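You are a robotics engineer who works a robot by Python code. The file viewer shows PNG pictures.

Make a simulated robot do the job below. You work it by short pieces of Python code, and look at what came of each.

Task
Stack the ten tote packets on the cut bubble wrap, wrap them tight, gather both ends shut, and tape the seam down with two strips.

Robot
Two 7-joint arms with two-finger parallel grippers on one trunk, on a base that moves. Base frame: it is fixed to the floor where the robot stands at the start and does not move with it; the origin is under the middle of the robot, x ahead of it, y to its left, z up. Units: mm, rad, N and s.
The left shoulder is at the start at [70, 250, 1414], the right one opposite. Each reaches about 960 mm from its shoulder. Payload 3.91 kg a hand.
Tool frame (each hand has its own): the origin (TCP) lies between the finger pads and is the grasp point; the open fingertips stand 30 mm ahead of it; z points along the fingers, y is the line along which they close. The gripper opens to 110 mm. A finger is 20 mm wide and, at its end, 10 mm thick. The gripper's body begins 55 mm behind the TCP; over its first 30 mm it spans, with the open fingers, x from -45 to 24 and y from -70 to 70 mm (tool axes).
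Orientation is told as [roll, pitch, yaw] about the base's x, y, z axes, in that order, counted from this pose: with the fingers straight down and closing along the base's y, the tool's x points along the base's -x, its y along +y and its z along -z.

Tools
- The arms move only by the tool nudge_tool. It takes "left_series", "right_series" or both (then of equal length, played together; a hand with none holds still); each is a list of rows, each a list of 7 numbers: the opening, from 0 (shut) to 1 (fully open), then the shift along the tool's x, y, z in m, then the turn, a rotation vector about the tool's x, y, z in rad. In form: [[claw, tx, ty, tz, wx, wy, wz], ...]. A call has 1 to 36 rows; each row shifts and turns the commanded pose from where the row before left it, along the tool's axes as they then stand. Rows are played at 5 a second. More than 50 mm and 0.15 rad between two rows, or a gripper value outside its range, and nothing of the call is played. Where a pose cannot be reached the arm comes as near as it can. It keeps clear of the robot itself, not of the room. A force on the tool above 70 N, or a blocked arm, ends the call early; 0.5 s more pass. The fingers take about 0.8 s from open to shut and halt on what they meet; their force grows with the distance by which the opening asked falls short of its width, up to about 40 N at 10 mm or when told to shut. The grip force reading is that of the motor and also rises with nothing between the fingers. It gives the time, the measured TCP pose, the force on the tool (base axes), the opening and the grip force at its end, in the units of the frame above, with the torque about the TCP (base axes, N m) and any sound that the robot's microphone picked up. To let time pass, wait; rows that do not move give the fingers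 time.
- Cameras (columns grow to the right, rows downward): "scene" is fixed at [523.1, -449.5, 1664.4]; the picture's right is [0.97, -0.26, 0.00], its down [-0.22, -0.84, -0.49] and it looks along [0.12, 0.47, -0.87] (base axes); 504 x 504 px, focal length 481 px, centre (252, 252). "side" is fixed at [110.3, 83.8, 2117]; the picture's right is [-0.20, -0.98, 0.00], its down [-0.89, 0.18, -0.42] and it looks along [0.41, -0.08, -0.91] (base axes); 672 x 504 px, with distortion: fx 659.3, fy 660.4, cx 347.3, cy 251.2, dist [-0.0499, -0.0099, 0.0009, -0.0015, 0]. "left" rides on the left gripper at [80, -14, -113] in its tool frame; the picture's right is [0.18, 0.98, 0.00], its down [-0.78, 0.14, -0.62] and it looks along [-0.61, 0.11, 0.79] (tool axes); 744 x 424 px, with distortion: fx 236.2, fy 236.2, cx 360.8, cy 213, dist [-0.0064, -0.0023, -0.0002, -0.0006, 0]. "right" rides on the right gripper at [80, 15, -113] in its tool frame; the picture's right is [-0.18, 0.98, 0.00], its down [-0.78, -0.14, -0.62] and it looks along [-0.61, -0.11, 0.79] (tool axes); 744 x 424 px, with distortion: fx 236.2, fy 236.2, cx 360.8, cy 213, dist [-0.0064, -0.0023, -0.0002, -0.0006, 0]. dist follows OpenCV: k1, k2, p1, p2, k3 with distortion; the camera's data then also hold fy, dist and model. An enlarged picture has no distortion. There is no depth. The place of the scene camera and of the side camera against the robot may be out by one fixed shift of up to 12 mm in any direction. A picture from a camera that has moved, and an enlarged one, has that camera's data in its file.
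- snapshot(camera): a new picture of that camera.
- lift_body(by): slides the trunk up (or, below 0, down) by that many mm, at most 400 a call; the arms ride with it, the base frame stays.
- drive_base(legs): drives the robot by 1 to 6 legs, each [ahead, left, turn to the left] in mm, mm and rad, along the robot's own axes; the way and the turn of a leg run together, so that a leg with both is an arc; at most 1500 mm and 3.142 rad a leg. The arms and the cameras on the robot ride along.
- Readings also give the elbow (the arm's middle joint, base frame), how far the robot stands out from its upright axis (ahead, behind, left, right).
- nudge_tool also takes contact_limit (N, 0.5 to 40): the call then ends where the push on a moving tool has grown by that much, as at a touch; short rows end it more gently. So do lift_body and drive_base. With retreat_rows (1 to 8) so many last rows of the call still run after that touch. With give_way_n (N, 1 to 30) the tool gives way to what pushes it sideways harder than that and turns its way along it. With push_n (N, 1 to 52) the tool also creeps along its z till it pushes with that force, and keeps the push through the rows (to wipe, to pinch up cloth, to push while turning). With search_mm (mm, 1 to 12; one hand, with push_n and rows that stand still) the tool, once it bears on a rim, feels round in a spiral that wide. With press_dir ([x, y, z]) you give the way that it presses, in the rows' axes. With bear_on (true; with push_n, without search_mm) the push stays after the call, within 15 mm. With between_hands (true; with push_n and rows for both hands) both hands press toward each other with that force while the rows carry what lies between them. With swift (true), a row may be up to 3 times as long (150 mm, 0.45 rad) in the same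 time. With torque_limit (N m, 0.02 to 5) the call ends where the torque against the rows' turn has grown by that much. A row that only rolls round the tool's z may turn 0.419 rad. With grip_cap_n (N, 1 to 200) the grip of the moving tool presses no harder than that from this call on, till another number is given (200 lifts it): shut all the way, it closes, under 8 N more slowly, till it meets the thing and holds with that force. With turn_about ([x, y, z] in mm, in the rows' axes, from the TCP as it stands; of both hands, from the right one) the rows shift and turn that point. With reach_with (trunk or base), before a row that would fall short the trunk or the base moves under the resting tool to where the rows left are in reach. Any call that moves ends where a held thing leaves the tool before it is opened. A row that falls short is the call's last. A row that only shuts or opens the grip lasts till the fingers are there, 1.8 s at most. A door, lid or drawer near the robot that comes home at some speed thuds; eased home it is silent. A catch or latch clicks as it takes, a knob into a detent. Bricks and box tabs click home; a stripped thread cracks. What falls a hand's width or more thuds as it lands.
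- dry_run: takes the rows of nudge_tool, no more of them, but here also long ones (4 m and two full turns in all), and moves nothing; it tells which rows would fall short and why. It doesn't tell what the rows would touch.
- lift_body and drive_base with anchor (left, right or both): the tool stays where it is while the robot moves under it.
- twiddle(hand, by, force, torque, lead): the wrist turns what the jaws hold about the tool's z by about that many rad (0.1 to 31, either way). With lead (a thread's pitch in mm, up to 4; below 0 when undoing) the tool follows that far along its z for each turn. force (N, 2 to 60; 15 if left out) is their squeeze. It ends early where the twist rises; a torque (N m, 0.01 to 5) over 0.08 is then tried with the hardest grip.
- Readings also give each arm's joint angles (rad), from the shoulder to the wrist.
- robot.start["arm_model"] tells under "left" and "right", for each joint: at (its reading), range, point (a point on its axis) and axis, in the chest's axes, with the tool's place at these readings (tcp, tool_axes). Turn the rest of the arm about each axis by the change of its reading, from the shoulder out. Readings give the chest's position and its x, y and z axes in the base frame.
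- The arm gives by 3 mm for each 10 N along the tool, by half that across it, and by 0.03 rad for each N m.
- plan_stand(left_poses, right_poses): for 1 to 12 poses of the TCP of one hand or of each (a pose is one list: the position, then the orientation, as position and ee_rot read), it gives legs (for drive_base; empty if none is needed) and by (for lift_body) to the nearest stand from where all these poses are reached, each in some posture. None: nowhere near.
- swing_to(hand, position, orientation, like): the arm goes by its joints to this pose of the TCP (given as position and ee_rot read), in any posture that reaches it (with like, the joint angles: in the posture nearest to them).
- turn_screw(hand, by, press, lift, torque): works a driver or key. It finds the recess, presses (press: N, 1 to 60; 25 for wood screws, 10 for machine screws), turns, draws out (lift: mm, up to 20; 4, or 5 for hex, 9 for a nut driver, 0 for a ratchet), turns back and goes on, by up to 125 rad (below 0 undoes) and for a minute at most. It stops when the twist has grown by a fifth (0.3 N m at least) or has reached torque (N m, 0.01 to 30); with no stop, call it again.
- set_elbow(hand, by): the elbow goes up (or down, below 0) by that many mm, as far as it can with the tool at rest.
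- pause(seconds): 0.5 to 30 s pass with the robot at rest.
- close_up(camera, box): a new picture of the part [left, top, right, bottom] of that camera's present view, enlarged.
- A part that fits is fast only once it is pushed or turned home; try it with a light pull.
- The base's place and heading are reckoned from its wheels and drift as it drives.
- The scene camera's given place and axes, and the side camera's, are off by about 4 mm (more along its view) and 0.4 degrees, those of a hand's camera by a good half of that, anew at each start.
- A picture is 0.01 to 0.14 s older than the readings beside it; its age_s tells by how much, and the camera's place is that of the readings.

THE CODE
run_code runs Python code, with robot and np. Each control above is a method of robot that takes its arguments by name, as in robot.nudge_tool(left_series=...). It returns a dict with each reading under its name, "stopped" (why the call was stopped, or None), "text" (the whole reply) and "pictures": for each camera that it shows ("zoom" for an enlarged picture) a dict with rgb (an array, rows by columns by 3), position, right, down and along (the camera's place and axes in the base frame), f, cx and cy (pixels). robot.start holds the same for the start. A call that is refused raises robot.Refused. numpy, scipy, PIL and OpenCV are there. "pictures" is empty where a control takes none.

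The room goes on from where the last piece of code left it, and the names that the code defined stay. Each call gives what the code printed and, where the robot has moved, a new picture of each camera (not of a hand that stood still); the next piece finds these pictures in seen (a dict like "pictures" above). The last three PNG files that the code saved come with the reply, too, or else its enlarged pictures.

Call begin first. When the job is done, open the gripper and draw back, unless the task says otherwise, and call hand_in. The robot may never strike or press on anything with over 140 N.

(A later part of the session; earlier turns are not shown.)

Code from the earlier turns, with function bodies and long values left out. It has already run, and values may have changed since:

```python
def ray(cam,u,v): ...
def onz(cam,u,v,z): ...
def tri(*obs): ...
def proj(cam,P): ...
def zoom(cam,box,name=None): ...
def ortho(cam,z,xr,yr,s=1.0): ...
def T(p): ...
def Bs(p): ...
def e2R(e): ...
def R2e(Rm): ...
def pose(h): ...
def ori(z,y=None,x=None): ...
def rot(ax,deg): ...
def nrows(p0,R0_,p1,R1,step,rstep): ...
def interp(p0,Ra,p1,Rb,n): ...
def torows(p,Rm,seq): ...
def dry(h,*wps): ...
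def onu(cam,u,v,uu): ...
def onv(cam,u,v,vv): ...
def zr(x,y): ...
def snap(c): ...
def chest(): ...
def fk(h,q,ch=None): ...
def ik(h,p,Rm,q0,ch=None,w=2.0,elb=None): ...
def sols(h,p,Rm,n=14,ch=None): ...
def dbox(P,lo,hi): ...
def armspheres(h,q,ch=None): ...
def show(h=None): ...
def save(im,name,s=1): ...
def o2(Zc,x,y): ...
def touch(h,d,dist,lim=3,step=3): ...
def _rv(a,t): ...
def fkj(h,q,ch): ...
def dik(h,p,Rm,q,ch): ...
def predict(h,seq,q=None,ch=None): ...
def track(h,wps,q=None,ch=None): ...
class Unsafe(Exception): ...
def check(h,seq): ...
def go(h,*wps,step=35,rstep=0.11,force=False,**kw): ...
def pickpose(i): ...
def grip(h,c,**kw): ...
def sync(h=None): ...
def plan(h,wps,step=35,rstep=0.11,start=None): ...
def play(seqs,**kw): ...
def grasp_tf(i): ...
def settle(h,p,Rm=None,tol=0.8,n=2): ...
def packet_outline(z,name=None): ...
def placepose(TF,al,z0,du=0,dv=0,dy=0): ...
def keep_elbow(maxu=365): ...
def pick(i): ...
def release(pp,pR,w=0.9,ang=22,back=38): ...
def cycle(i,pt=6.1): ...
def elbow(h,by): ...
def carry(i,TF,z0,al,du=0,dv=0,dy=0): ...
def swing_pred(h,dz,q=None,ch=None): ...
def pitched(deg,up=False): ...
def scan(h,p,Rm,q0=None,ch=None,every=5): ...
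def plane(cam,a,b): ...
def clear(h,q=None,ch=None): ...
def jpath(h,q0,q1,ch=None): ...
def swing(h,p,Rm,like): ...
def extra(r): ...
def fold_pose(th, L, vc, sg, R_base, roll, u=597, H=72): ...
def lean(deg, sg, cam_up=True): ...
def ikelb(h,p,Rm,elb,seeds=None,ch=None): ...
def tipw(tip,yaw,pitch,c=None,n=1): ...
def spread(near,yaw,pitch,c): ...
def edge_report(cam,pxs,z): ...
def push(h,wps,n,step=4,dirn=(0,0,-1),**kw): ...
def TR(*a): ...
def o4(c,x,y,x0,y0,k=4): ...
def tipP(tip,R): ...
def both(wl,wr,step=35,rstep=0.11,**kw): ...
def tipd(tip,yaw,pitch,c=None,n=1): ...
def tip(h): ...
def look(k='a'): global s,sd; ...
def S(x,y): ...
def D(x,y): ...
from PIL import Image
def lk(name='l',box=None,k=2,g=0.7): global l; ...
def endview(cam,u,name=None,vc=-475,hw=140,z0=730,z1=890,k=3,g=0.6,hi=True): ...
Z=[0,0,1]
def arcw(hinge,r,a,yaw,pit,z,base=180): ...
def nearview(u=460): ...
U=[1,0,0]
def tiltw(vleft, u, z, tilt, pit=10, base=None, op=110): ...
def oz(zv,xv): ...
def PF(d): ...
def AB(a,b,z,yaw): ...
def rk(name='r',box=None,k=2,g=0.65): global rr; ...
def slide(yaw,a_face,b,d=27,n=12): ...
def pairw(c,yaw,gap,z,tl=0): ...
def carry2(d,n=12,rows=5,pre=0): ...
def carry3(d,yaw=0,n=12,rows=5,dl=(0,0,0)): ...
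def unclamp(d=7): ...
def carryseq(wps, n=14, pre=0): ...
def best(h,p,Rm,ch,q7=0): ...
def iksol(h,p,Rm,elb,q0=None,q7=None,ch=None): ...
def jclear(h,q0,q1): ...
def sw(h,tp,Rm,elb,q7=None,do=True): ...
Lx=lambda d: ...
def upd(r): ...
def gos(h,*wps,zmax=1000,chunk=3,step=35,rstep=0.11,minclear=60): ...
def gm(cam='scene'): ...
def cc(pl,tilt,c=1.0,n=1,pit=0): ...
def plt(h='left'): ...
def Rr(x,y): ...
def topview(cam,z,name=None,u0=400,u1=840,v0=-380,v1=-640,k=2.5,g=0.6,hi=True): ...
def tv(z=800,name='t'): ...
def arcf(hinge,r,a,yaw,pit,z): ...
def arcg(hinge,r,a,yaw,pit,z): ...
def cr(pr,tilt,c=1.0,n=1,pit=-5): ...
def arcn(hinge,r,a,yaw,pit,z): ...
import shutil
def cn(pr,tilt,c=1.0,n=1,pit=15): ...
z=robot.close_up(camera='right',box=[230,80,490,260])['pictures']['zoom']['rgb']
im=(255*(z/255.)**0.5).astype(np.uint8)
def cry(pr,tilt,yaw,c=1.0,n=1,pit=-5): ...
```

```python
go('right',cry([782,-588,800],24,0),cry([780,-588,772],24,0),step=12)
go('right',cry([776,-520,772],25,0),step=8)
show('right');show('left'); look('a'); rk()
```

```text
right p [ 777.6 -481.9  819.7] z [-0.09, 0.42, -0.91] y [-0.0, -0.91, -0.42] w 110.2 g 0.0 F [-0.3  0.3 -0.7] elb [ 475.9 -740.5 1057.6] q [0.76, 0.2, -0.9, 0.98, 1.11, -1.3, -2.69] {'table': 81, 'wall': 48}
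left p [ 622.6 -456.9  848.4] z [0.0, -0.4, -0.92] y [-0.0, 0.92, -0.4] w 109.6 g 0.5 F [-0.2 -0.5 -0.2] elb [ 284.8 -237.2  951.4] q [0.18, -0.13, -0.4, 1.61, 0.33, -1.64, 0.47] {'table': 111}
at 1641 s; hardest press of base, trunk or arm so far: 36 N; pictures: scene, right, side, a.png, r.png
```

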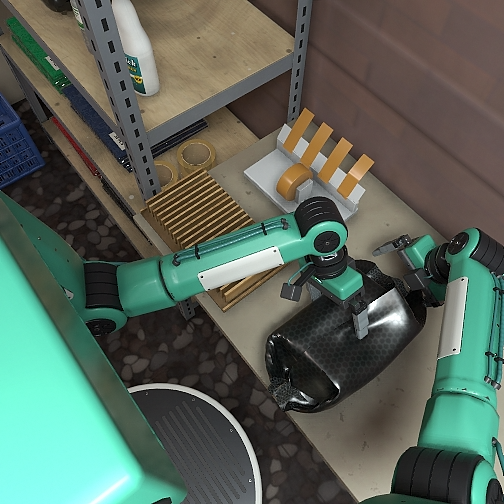

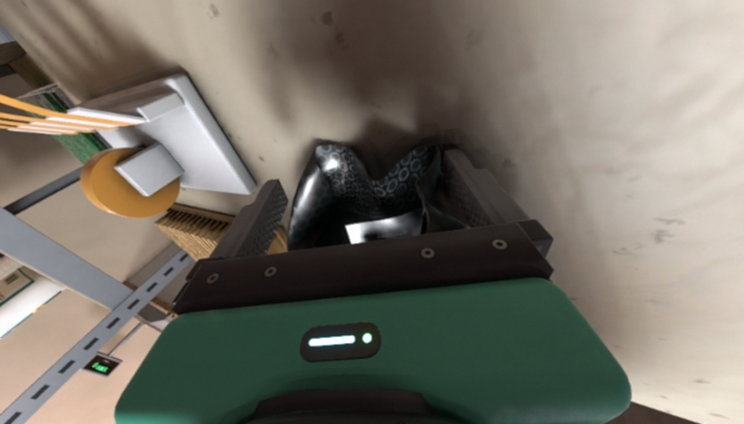

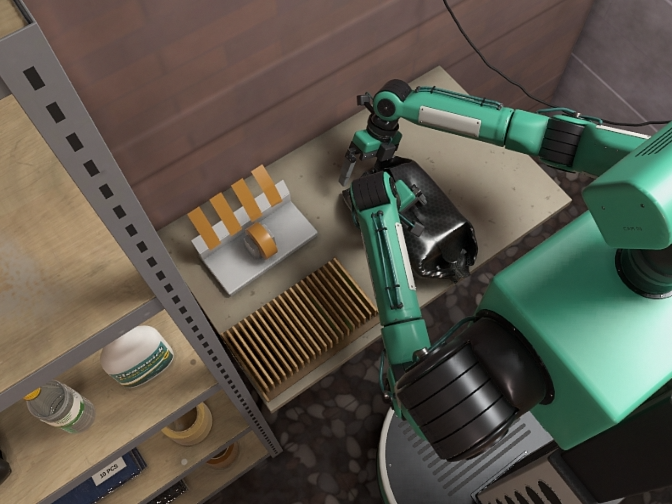

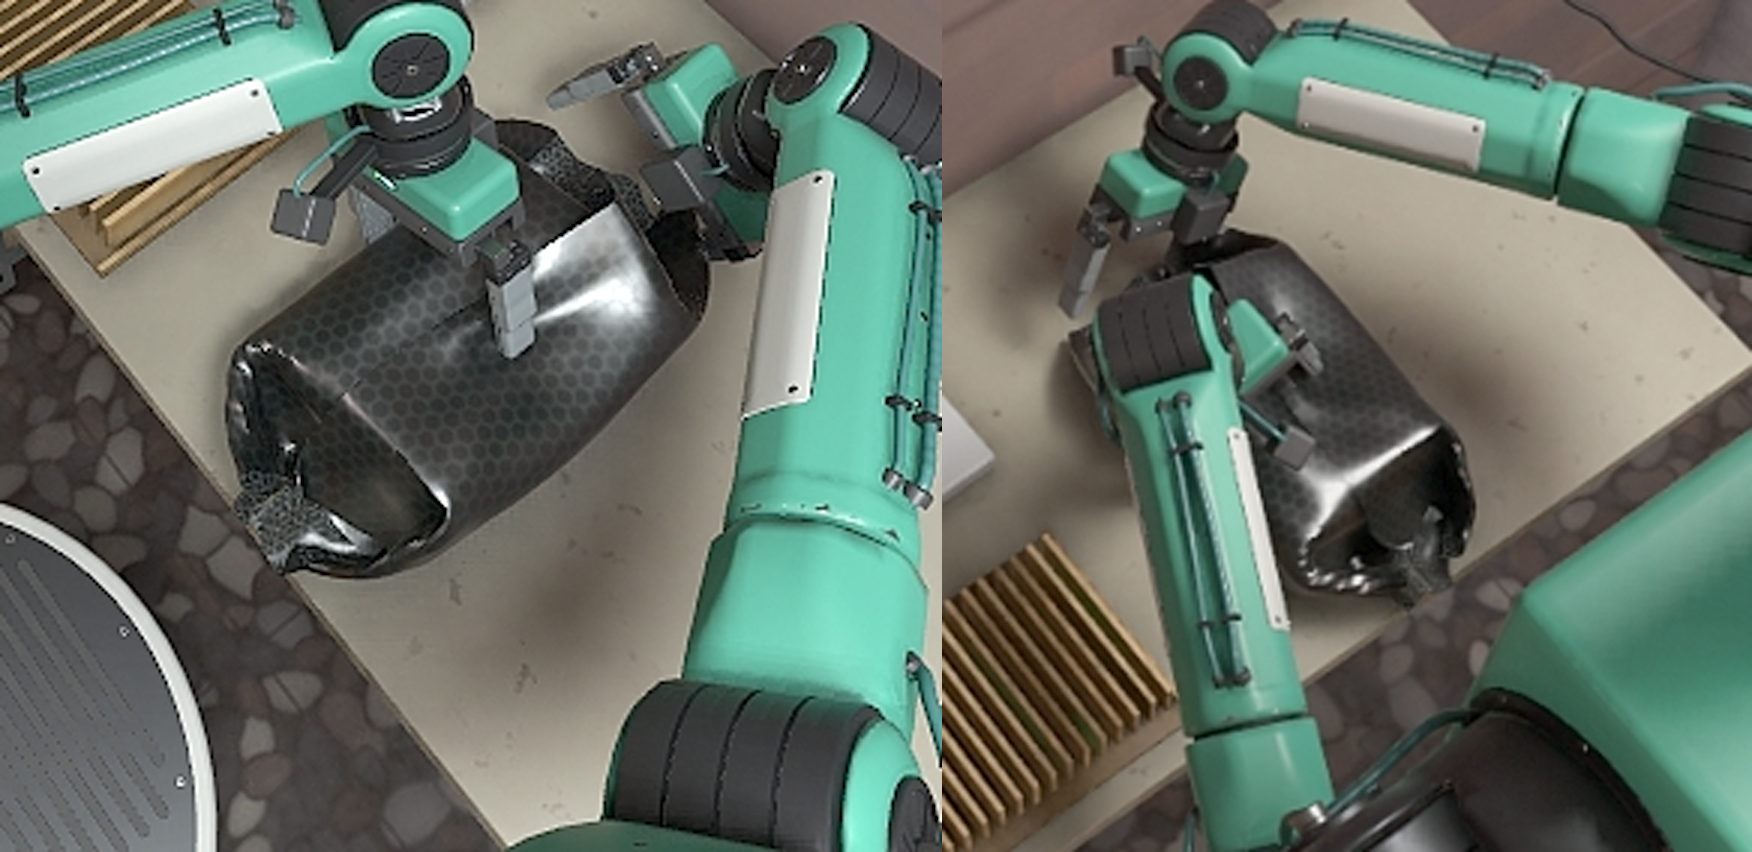

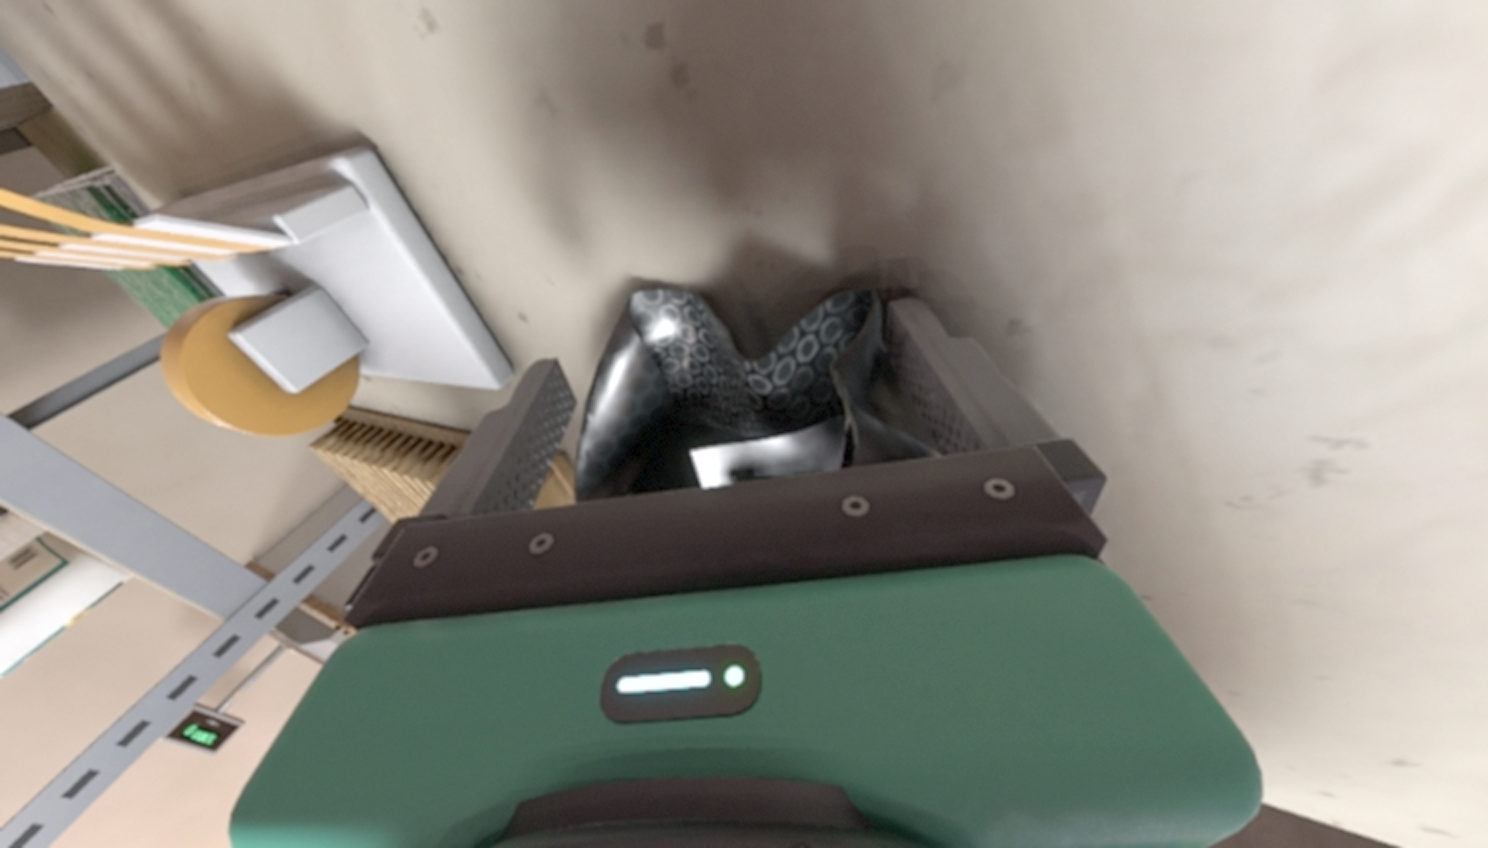

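```python
go('right',cry([776,-511,771],22,0),step=8)
go('right',cry([776,-511,768],0,0),step=8,rstep=0.06)
go('right',cry([775,-514,768],0,8),step=8,rstep=0.05)
show('right'); look('a'); rk()
```

```text
right p [ 768.8 -459.8  797.6] z [-0.09, -0.01, -1.0] y [0.14, -0.99, -0.0] w 110.2 g 0.0 F [-0.1  1.2 -0.2] elb [ 501.5 -678.7 1081.8] q [0.86, 0.05, -1.13, 0.84, 0.85, -1.43, -2.58] {'table': 87, 'wall': 55}
at 1646 s; hardest press of base, trunk or arm so far: 36 N; pictures: scene, right, side, a.png, r.png
```

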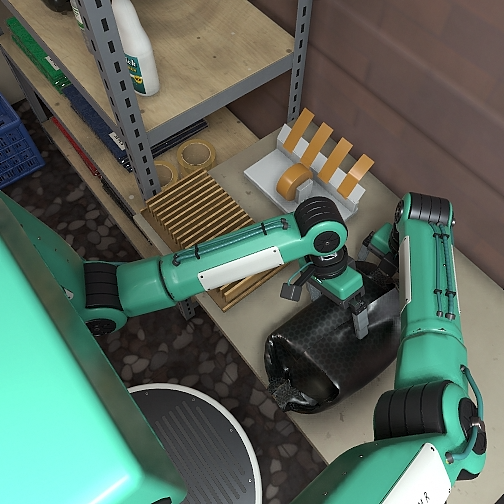

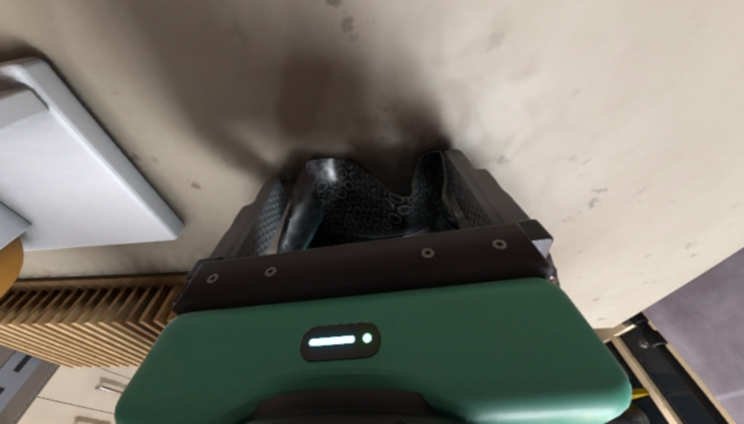

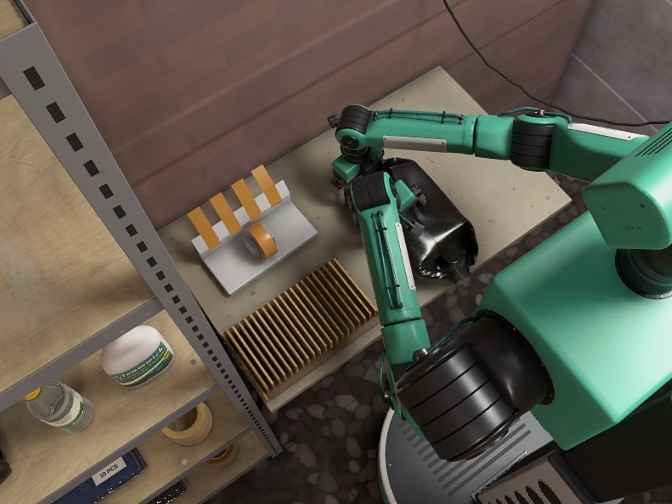

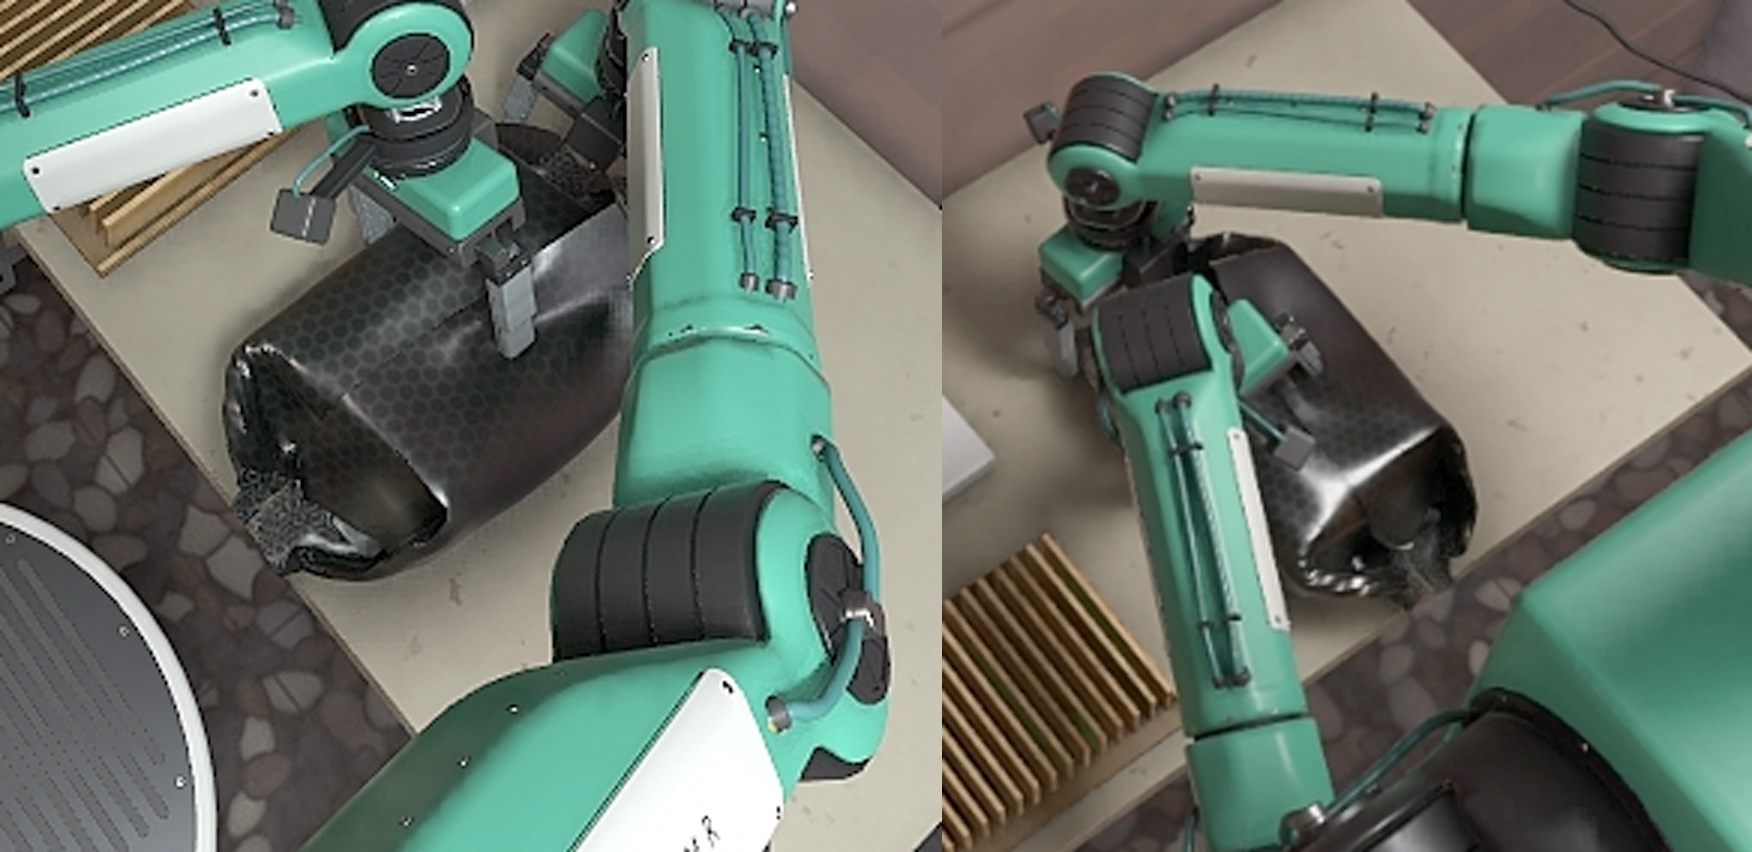

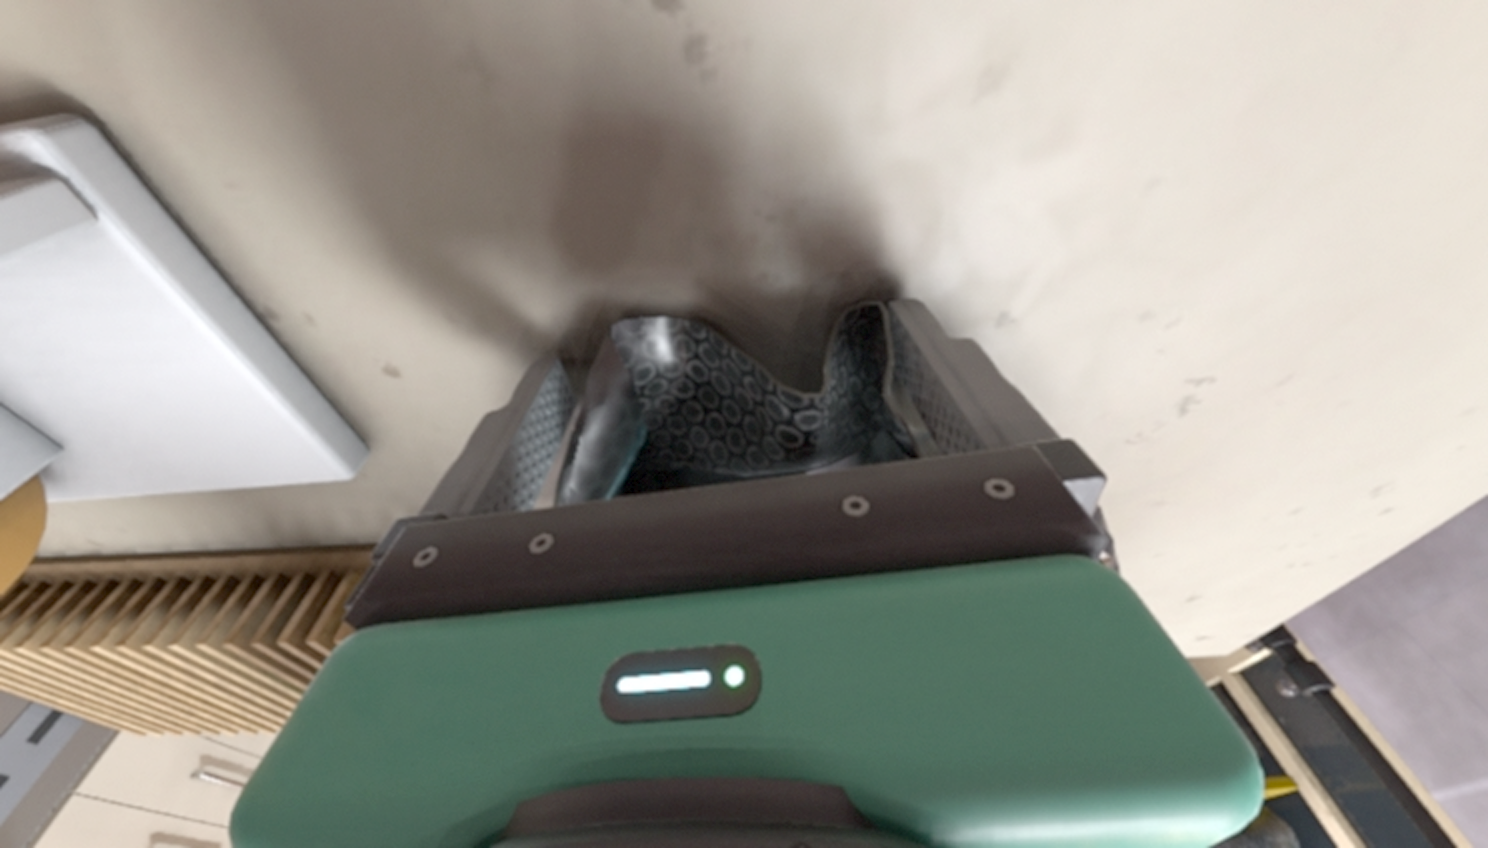

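```python
Ry=rot(Z,10)@PF(-7)
go('right',(tipP([759,-468,768],Ry),Ry,0.82,3),(tipP([752,-474,768],Ry),Ry,0.58,3))
show('right');rk();shutil.copy('r.png','r1.png')
go('right',(tipP([746,-478,768],Ry),Ry,0.36,3))
show('right'); look('a'); rk()
```

```text
right p [ 755.9 -474.3  798.2] z [-0.12, -0.02, -0.99] y [0.17, -0.99, 0.0] w 63.9 g 0.2 F [ 0.1  0.9 -0.2] elb [ 499.6 -702.1 1077.3] q [0.84, 0.1, -1.14, 0.91, 0.86, -1.47, -2.59] {'table': 87, 'wall': 65}
right p [ 751.8 -478.8  797. ] z [-0.12, -0.02, -0.99] y [0.17, -0.98, -0.0] w 37.4 g 0.1 F [ 1.3 -0.1  0. ] elb [ 494.1 -708.6 1075.1] q [0.83, 0.12, -1.14, 0.95, 0.86, -1.47, -2.58] {'table': 87, 'wall': 70}
at 1649 s; hardest press of base, trunk or arm so far: 36 N; pictures: scene, right, side, r1.png, a.png, r.png
```

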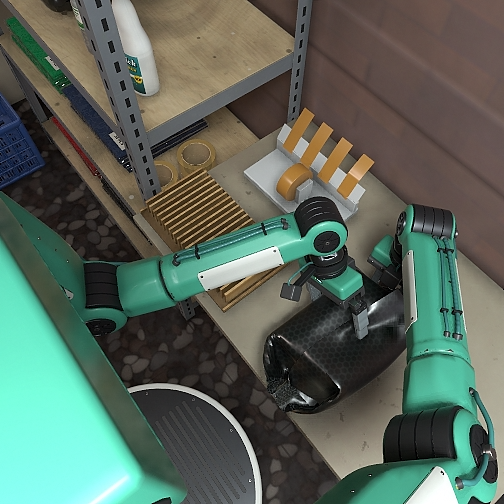

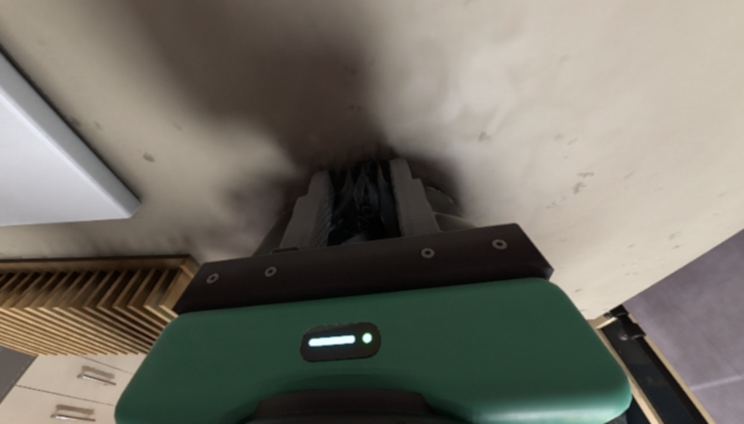

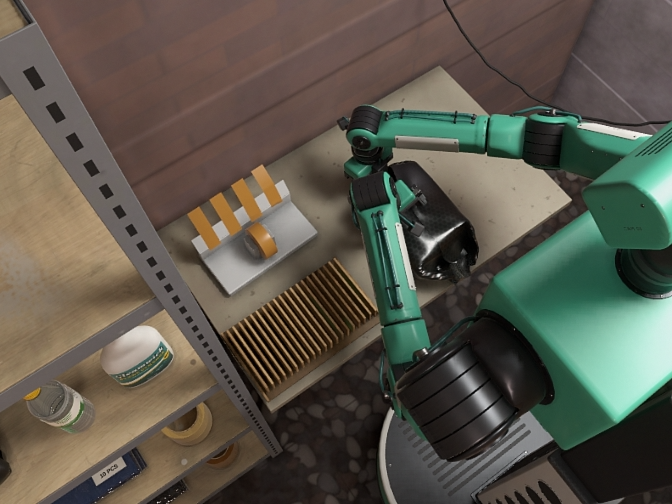

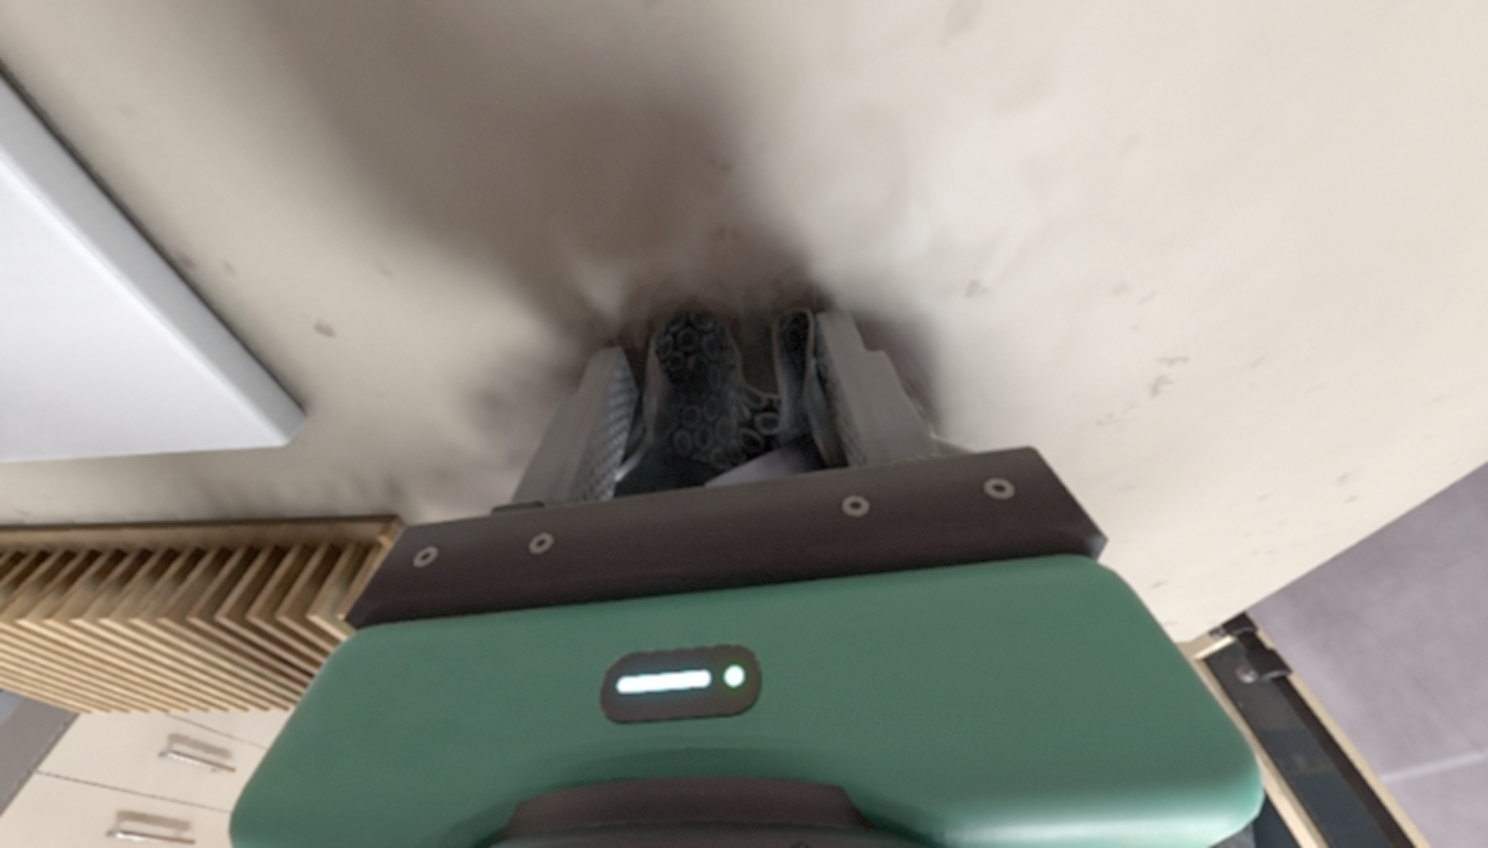

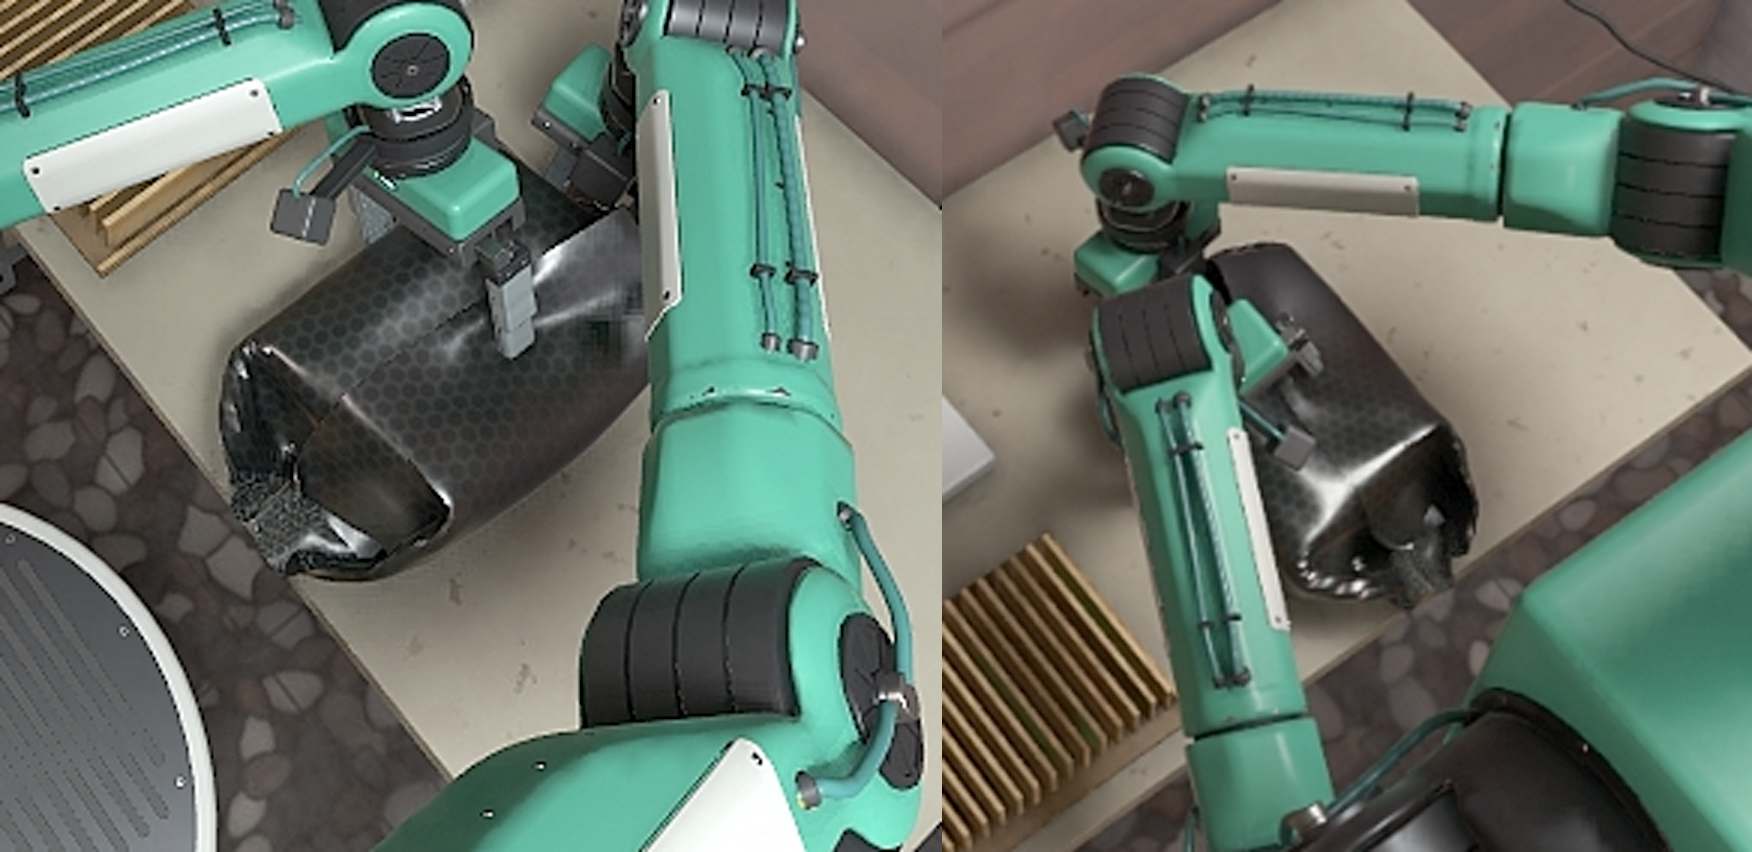

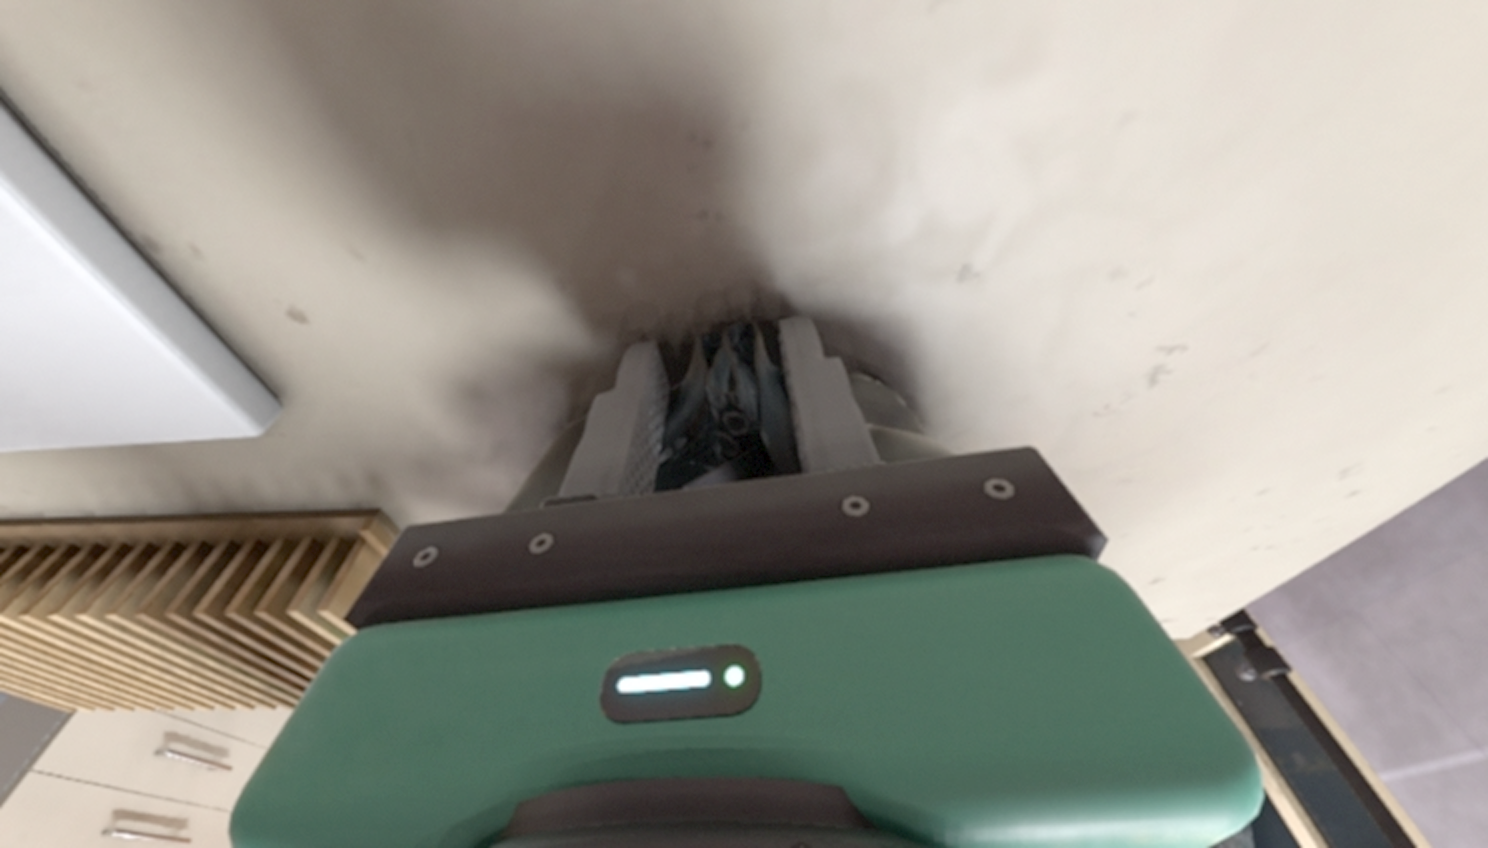

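```python
go('right',(tipP([744,-479,768],Ry),Ry,0.2,3),(tipP([743,-479,768],Ry),Ry,0.0,3))
grip('right',0.0);show('right');show('left')
robot.pause(seconds=2)
look('a'); rk(); lk()
```

```text
right p [ 745.1 -478.6  797.4] z [-0.12, -0.03, -0.99] y [0.17, -0.99, 0.01] w 9.0 g 31.6 F [-0.1  0.   0.2] elb [ 489.1 -708.1 1071.3] q [0.83, 0.12, -1.14, 0.97, 0.86, -1.48, -2.57] {'table': 87, 'wall': 76}
left p [ 622.6 -457.2  849.6] z [0.0, -0.4, -0.92] y [-0.0, 0.92, -0.4] w 109.6 g 0.5 F [0.4 0.1 0.1] elb [ 284.8 -237.2  951.4] q [0.18, -0.13, -0.4, 1.61, 0.33, -1.64, 0.47] {'table': 111}
at 1653 s; hardest press of base, trunk or arm so far: 36 N; pictures: scene, right, side, a.png, r.png, l.png
```

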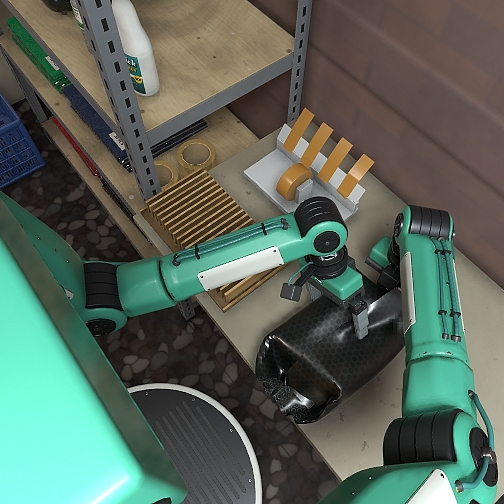

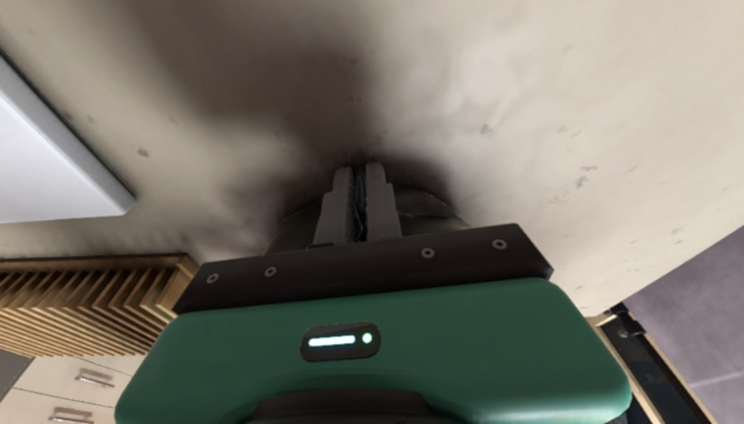

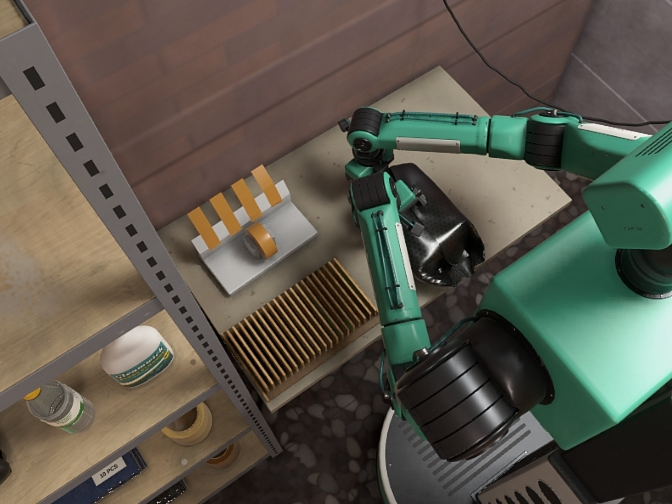

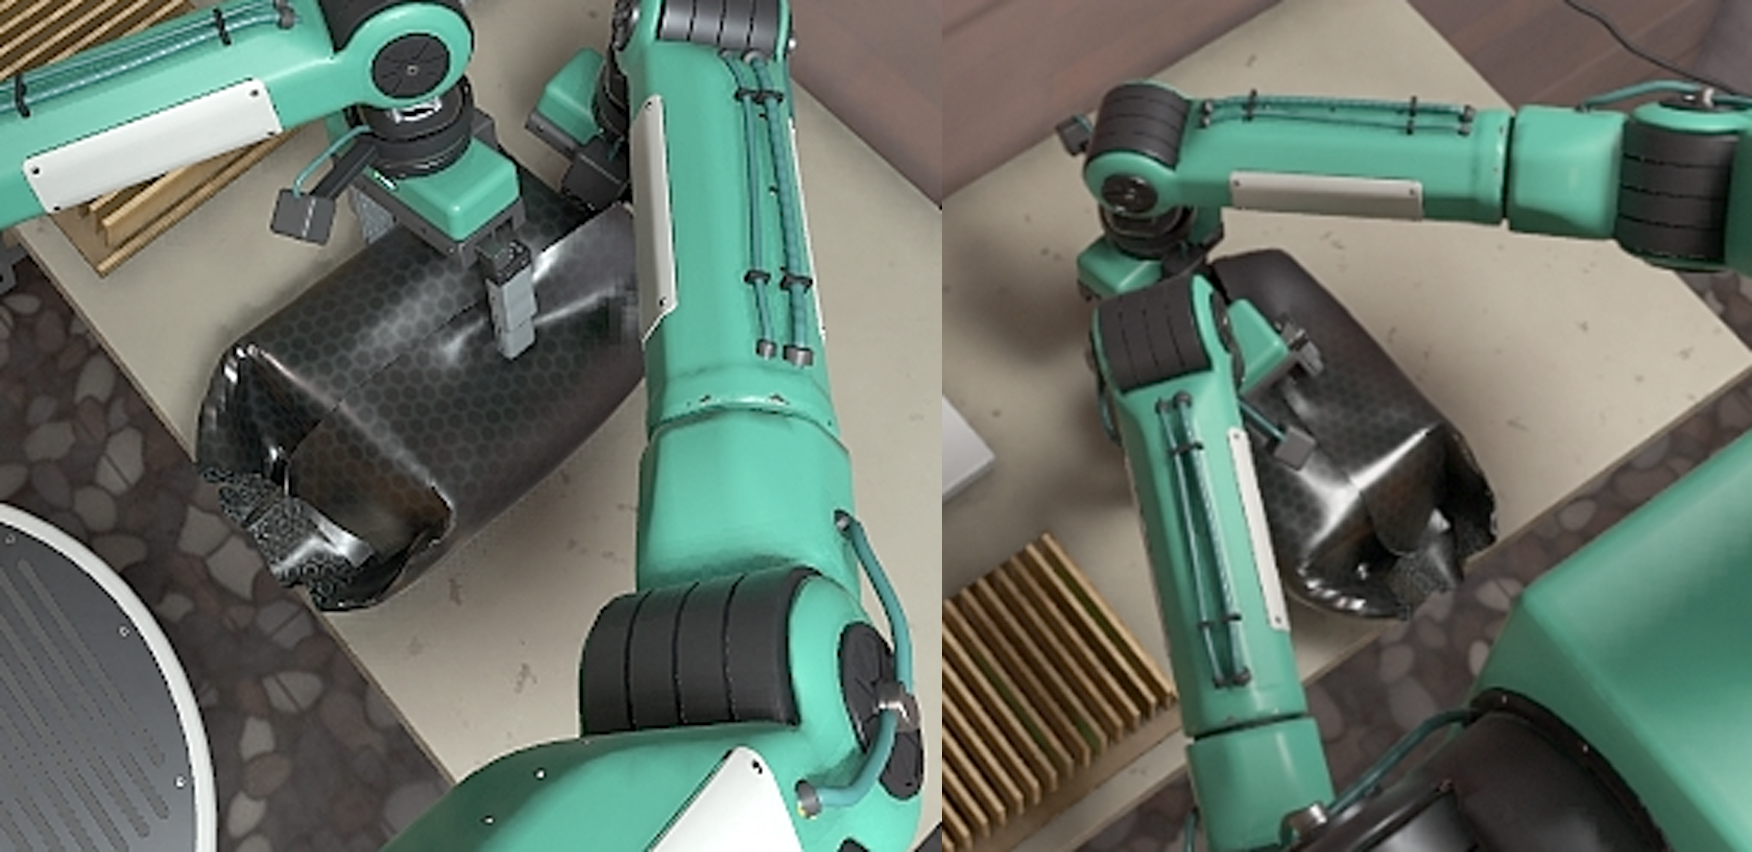

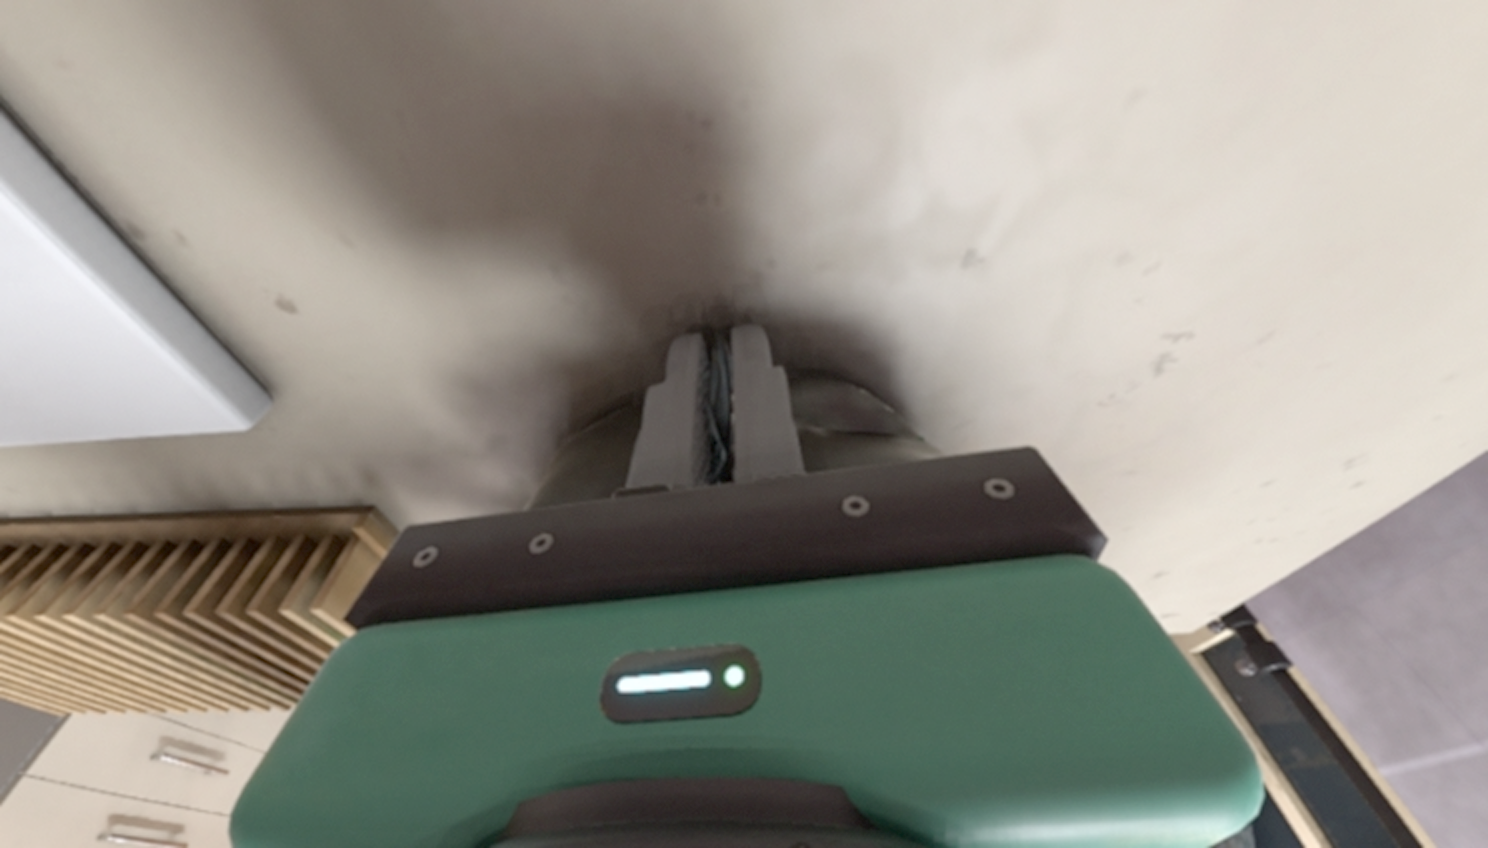

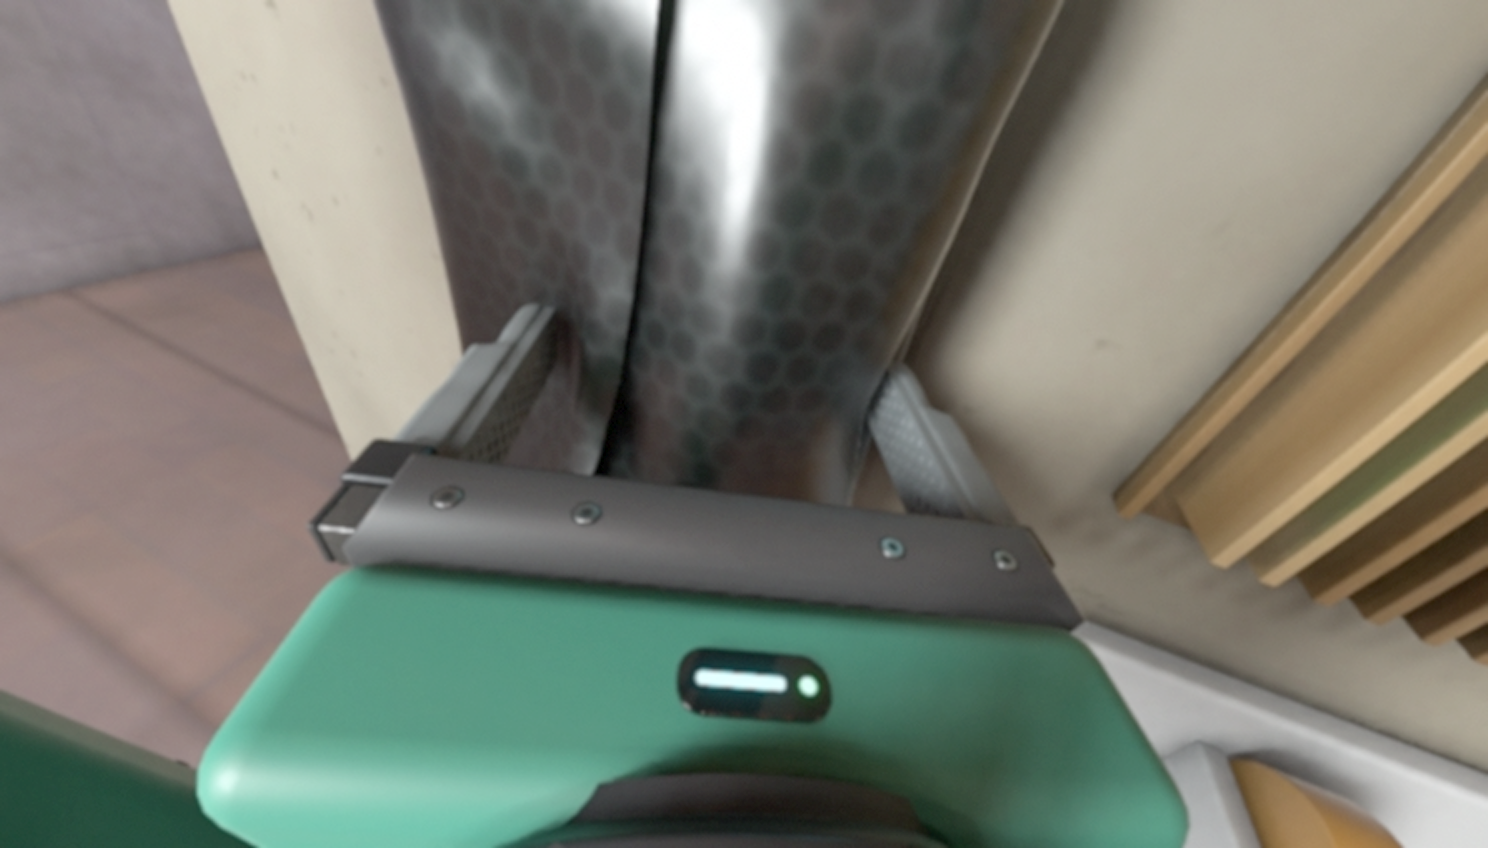

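```python
go('left',cc([620,-417,812],23.5),step=6)
look('a');shutil.copy('a.png','a1.png')
go('left',cc([620,-412,830],23.5),step=6)
look('a'); lk()
```

```text
at 1656 s; hardest press of base, trunk or arm so far: 36 N; pictures: scene, left, side, a1.png, a.png, l.png
```

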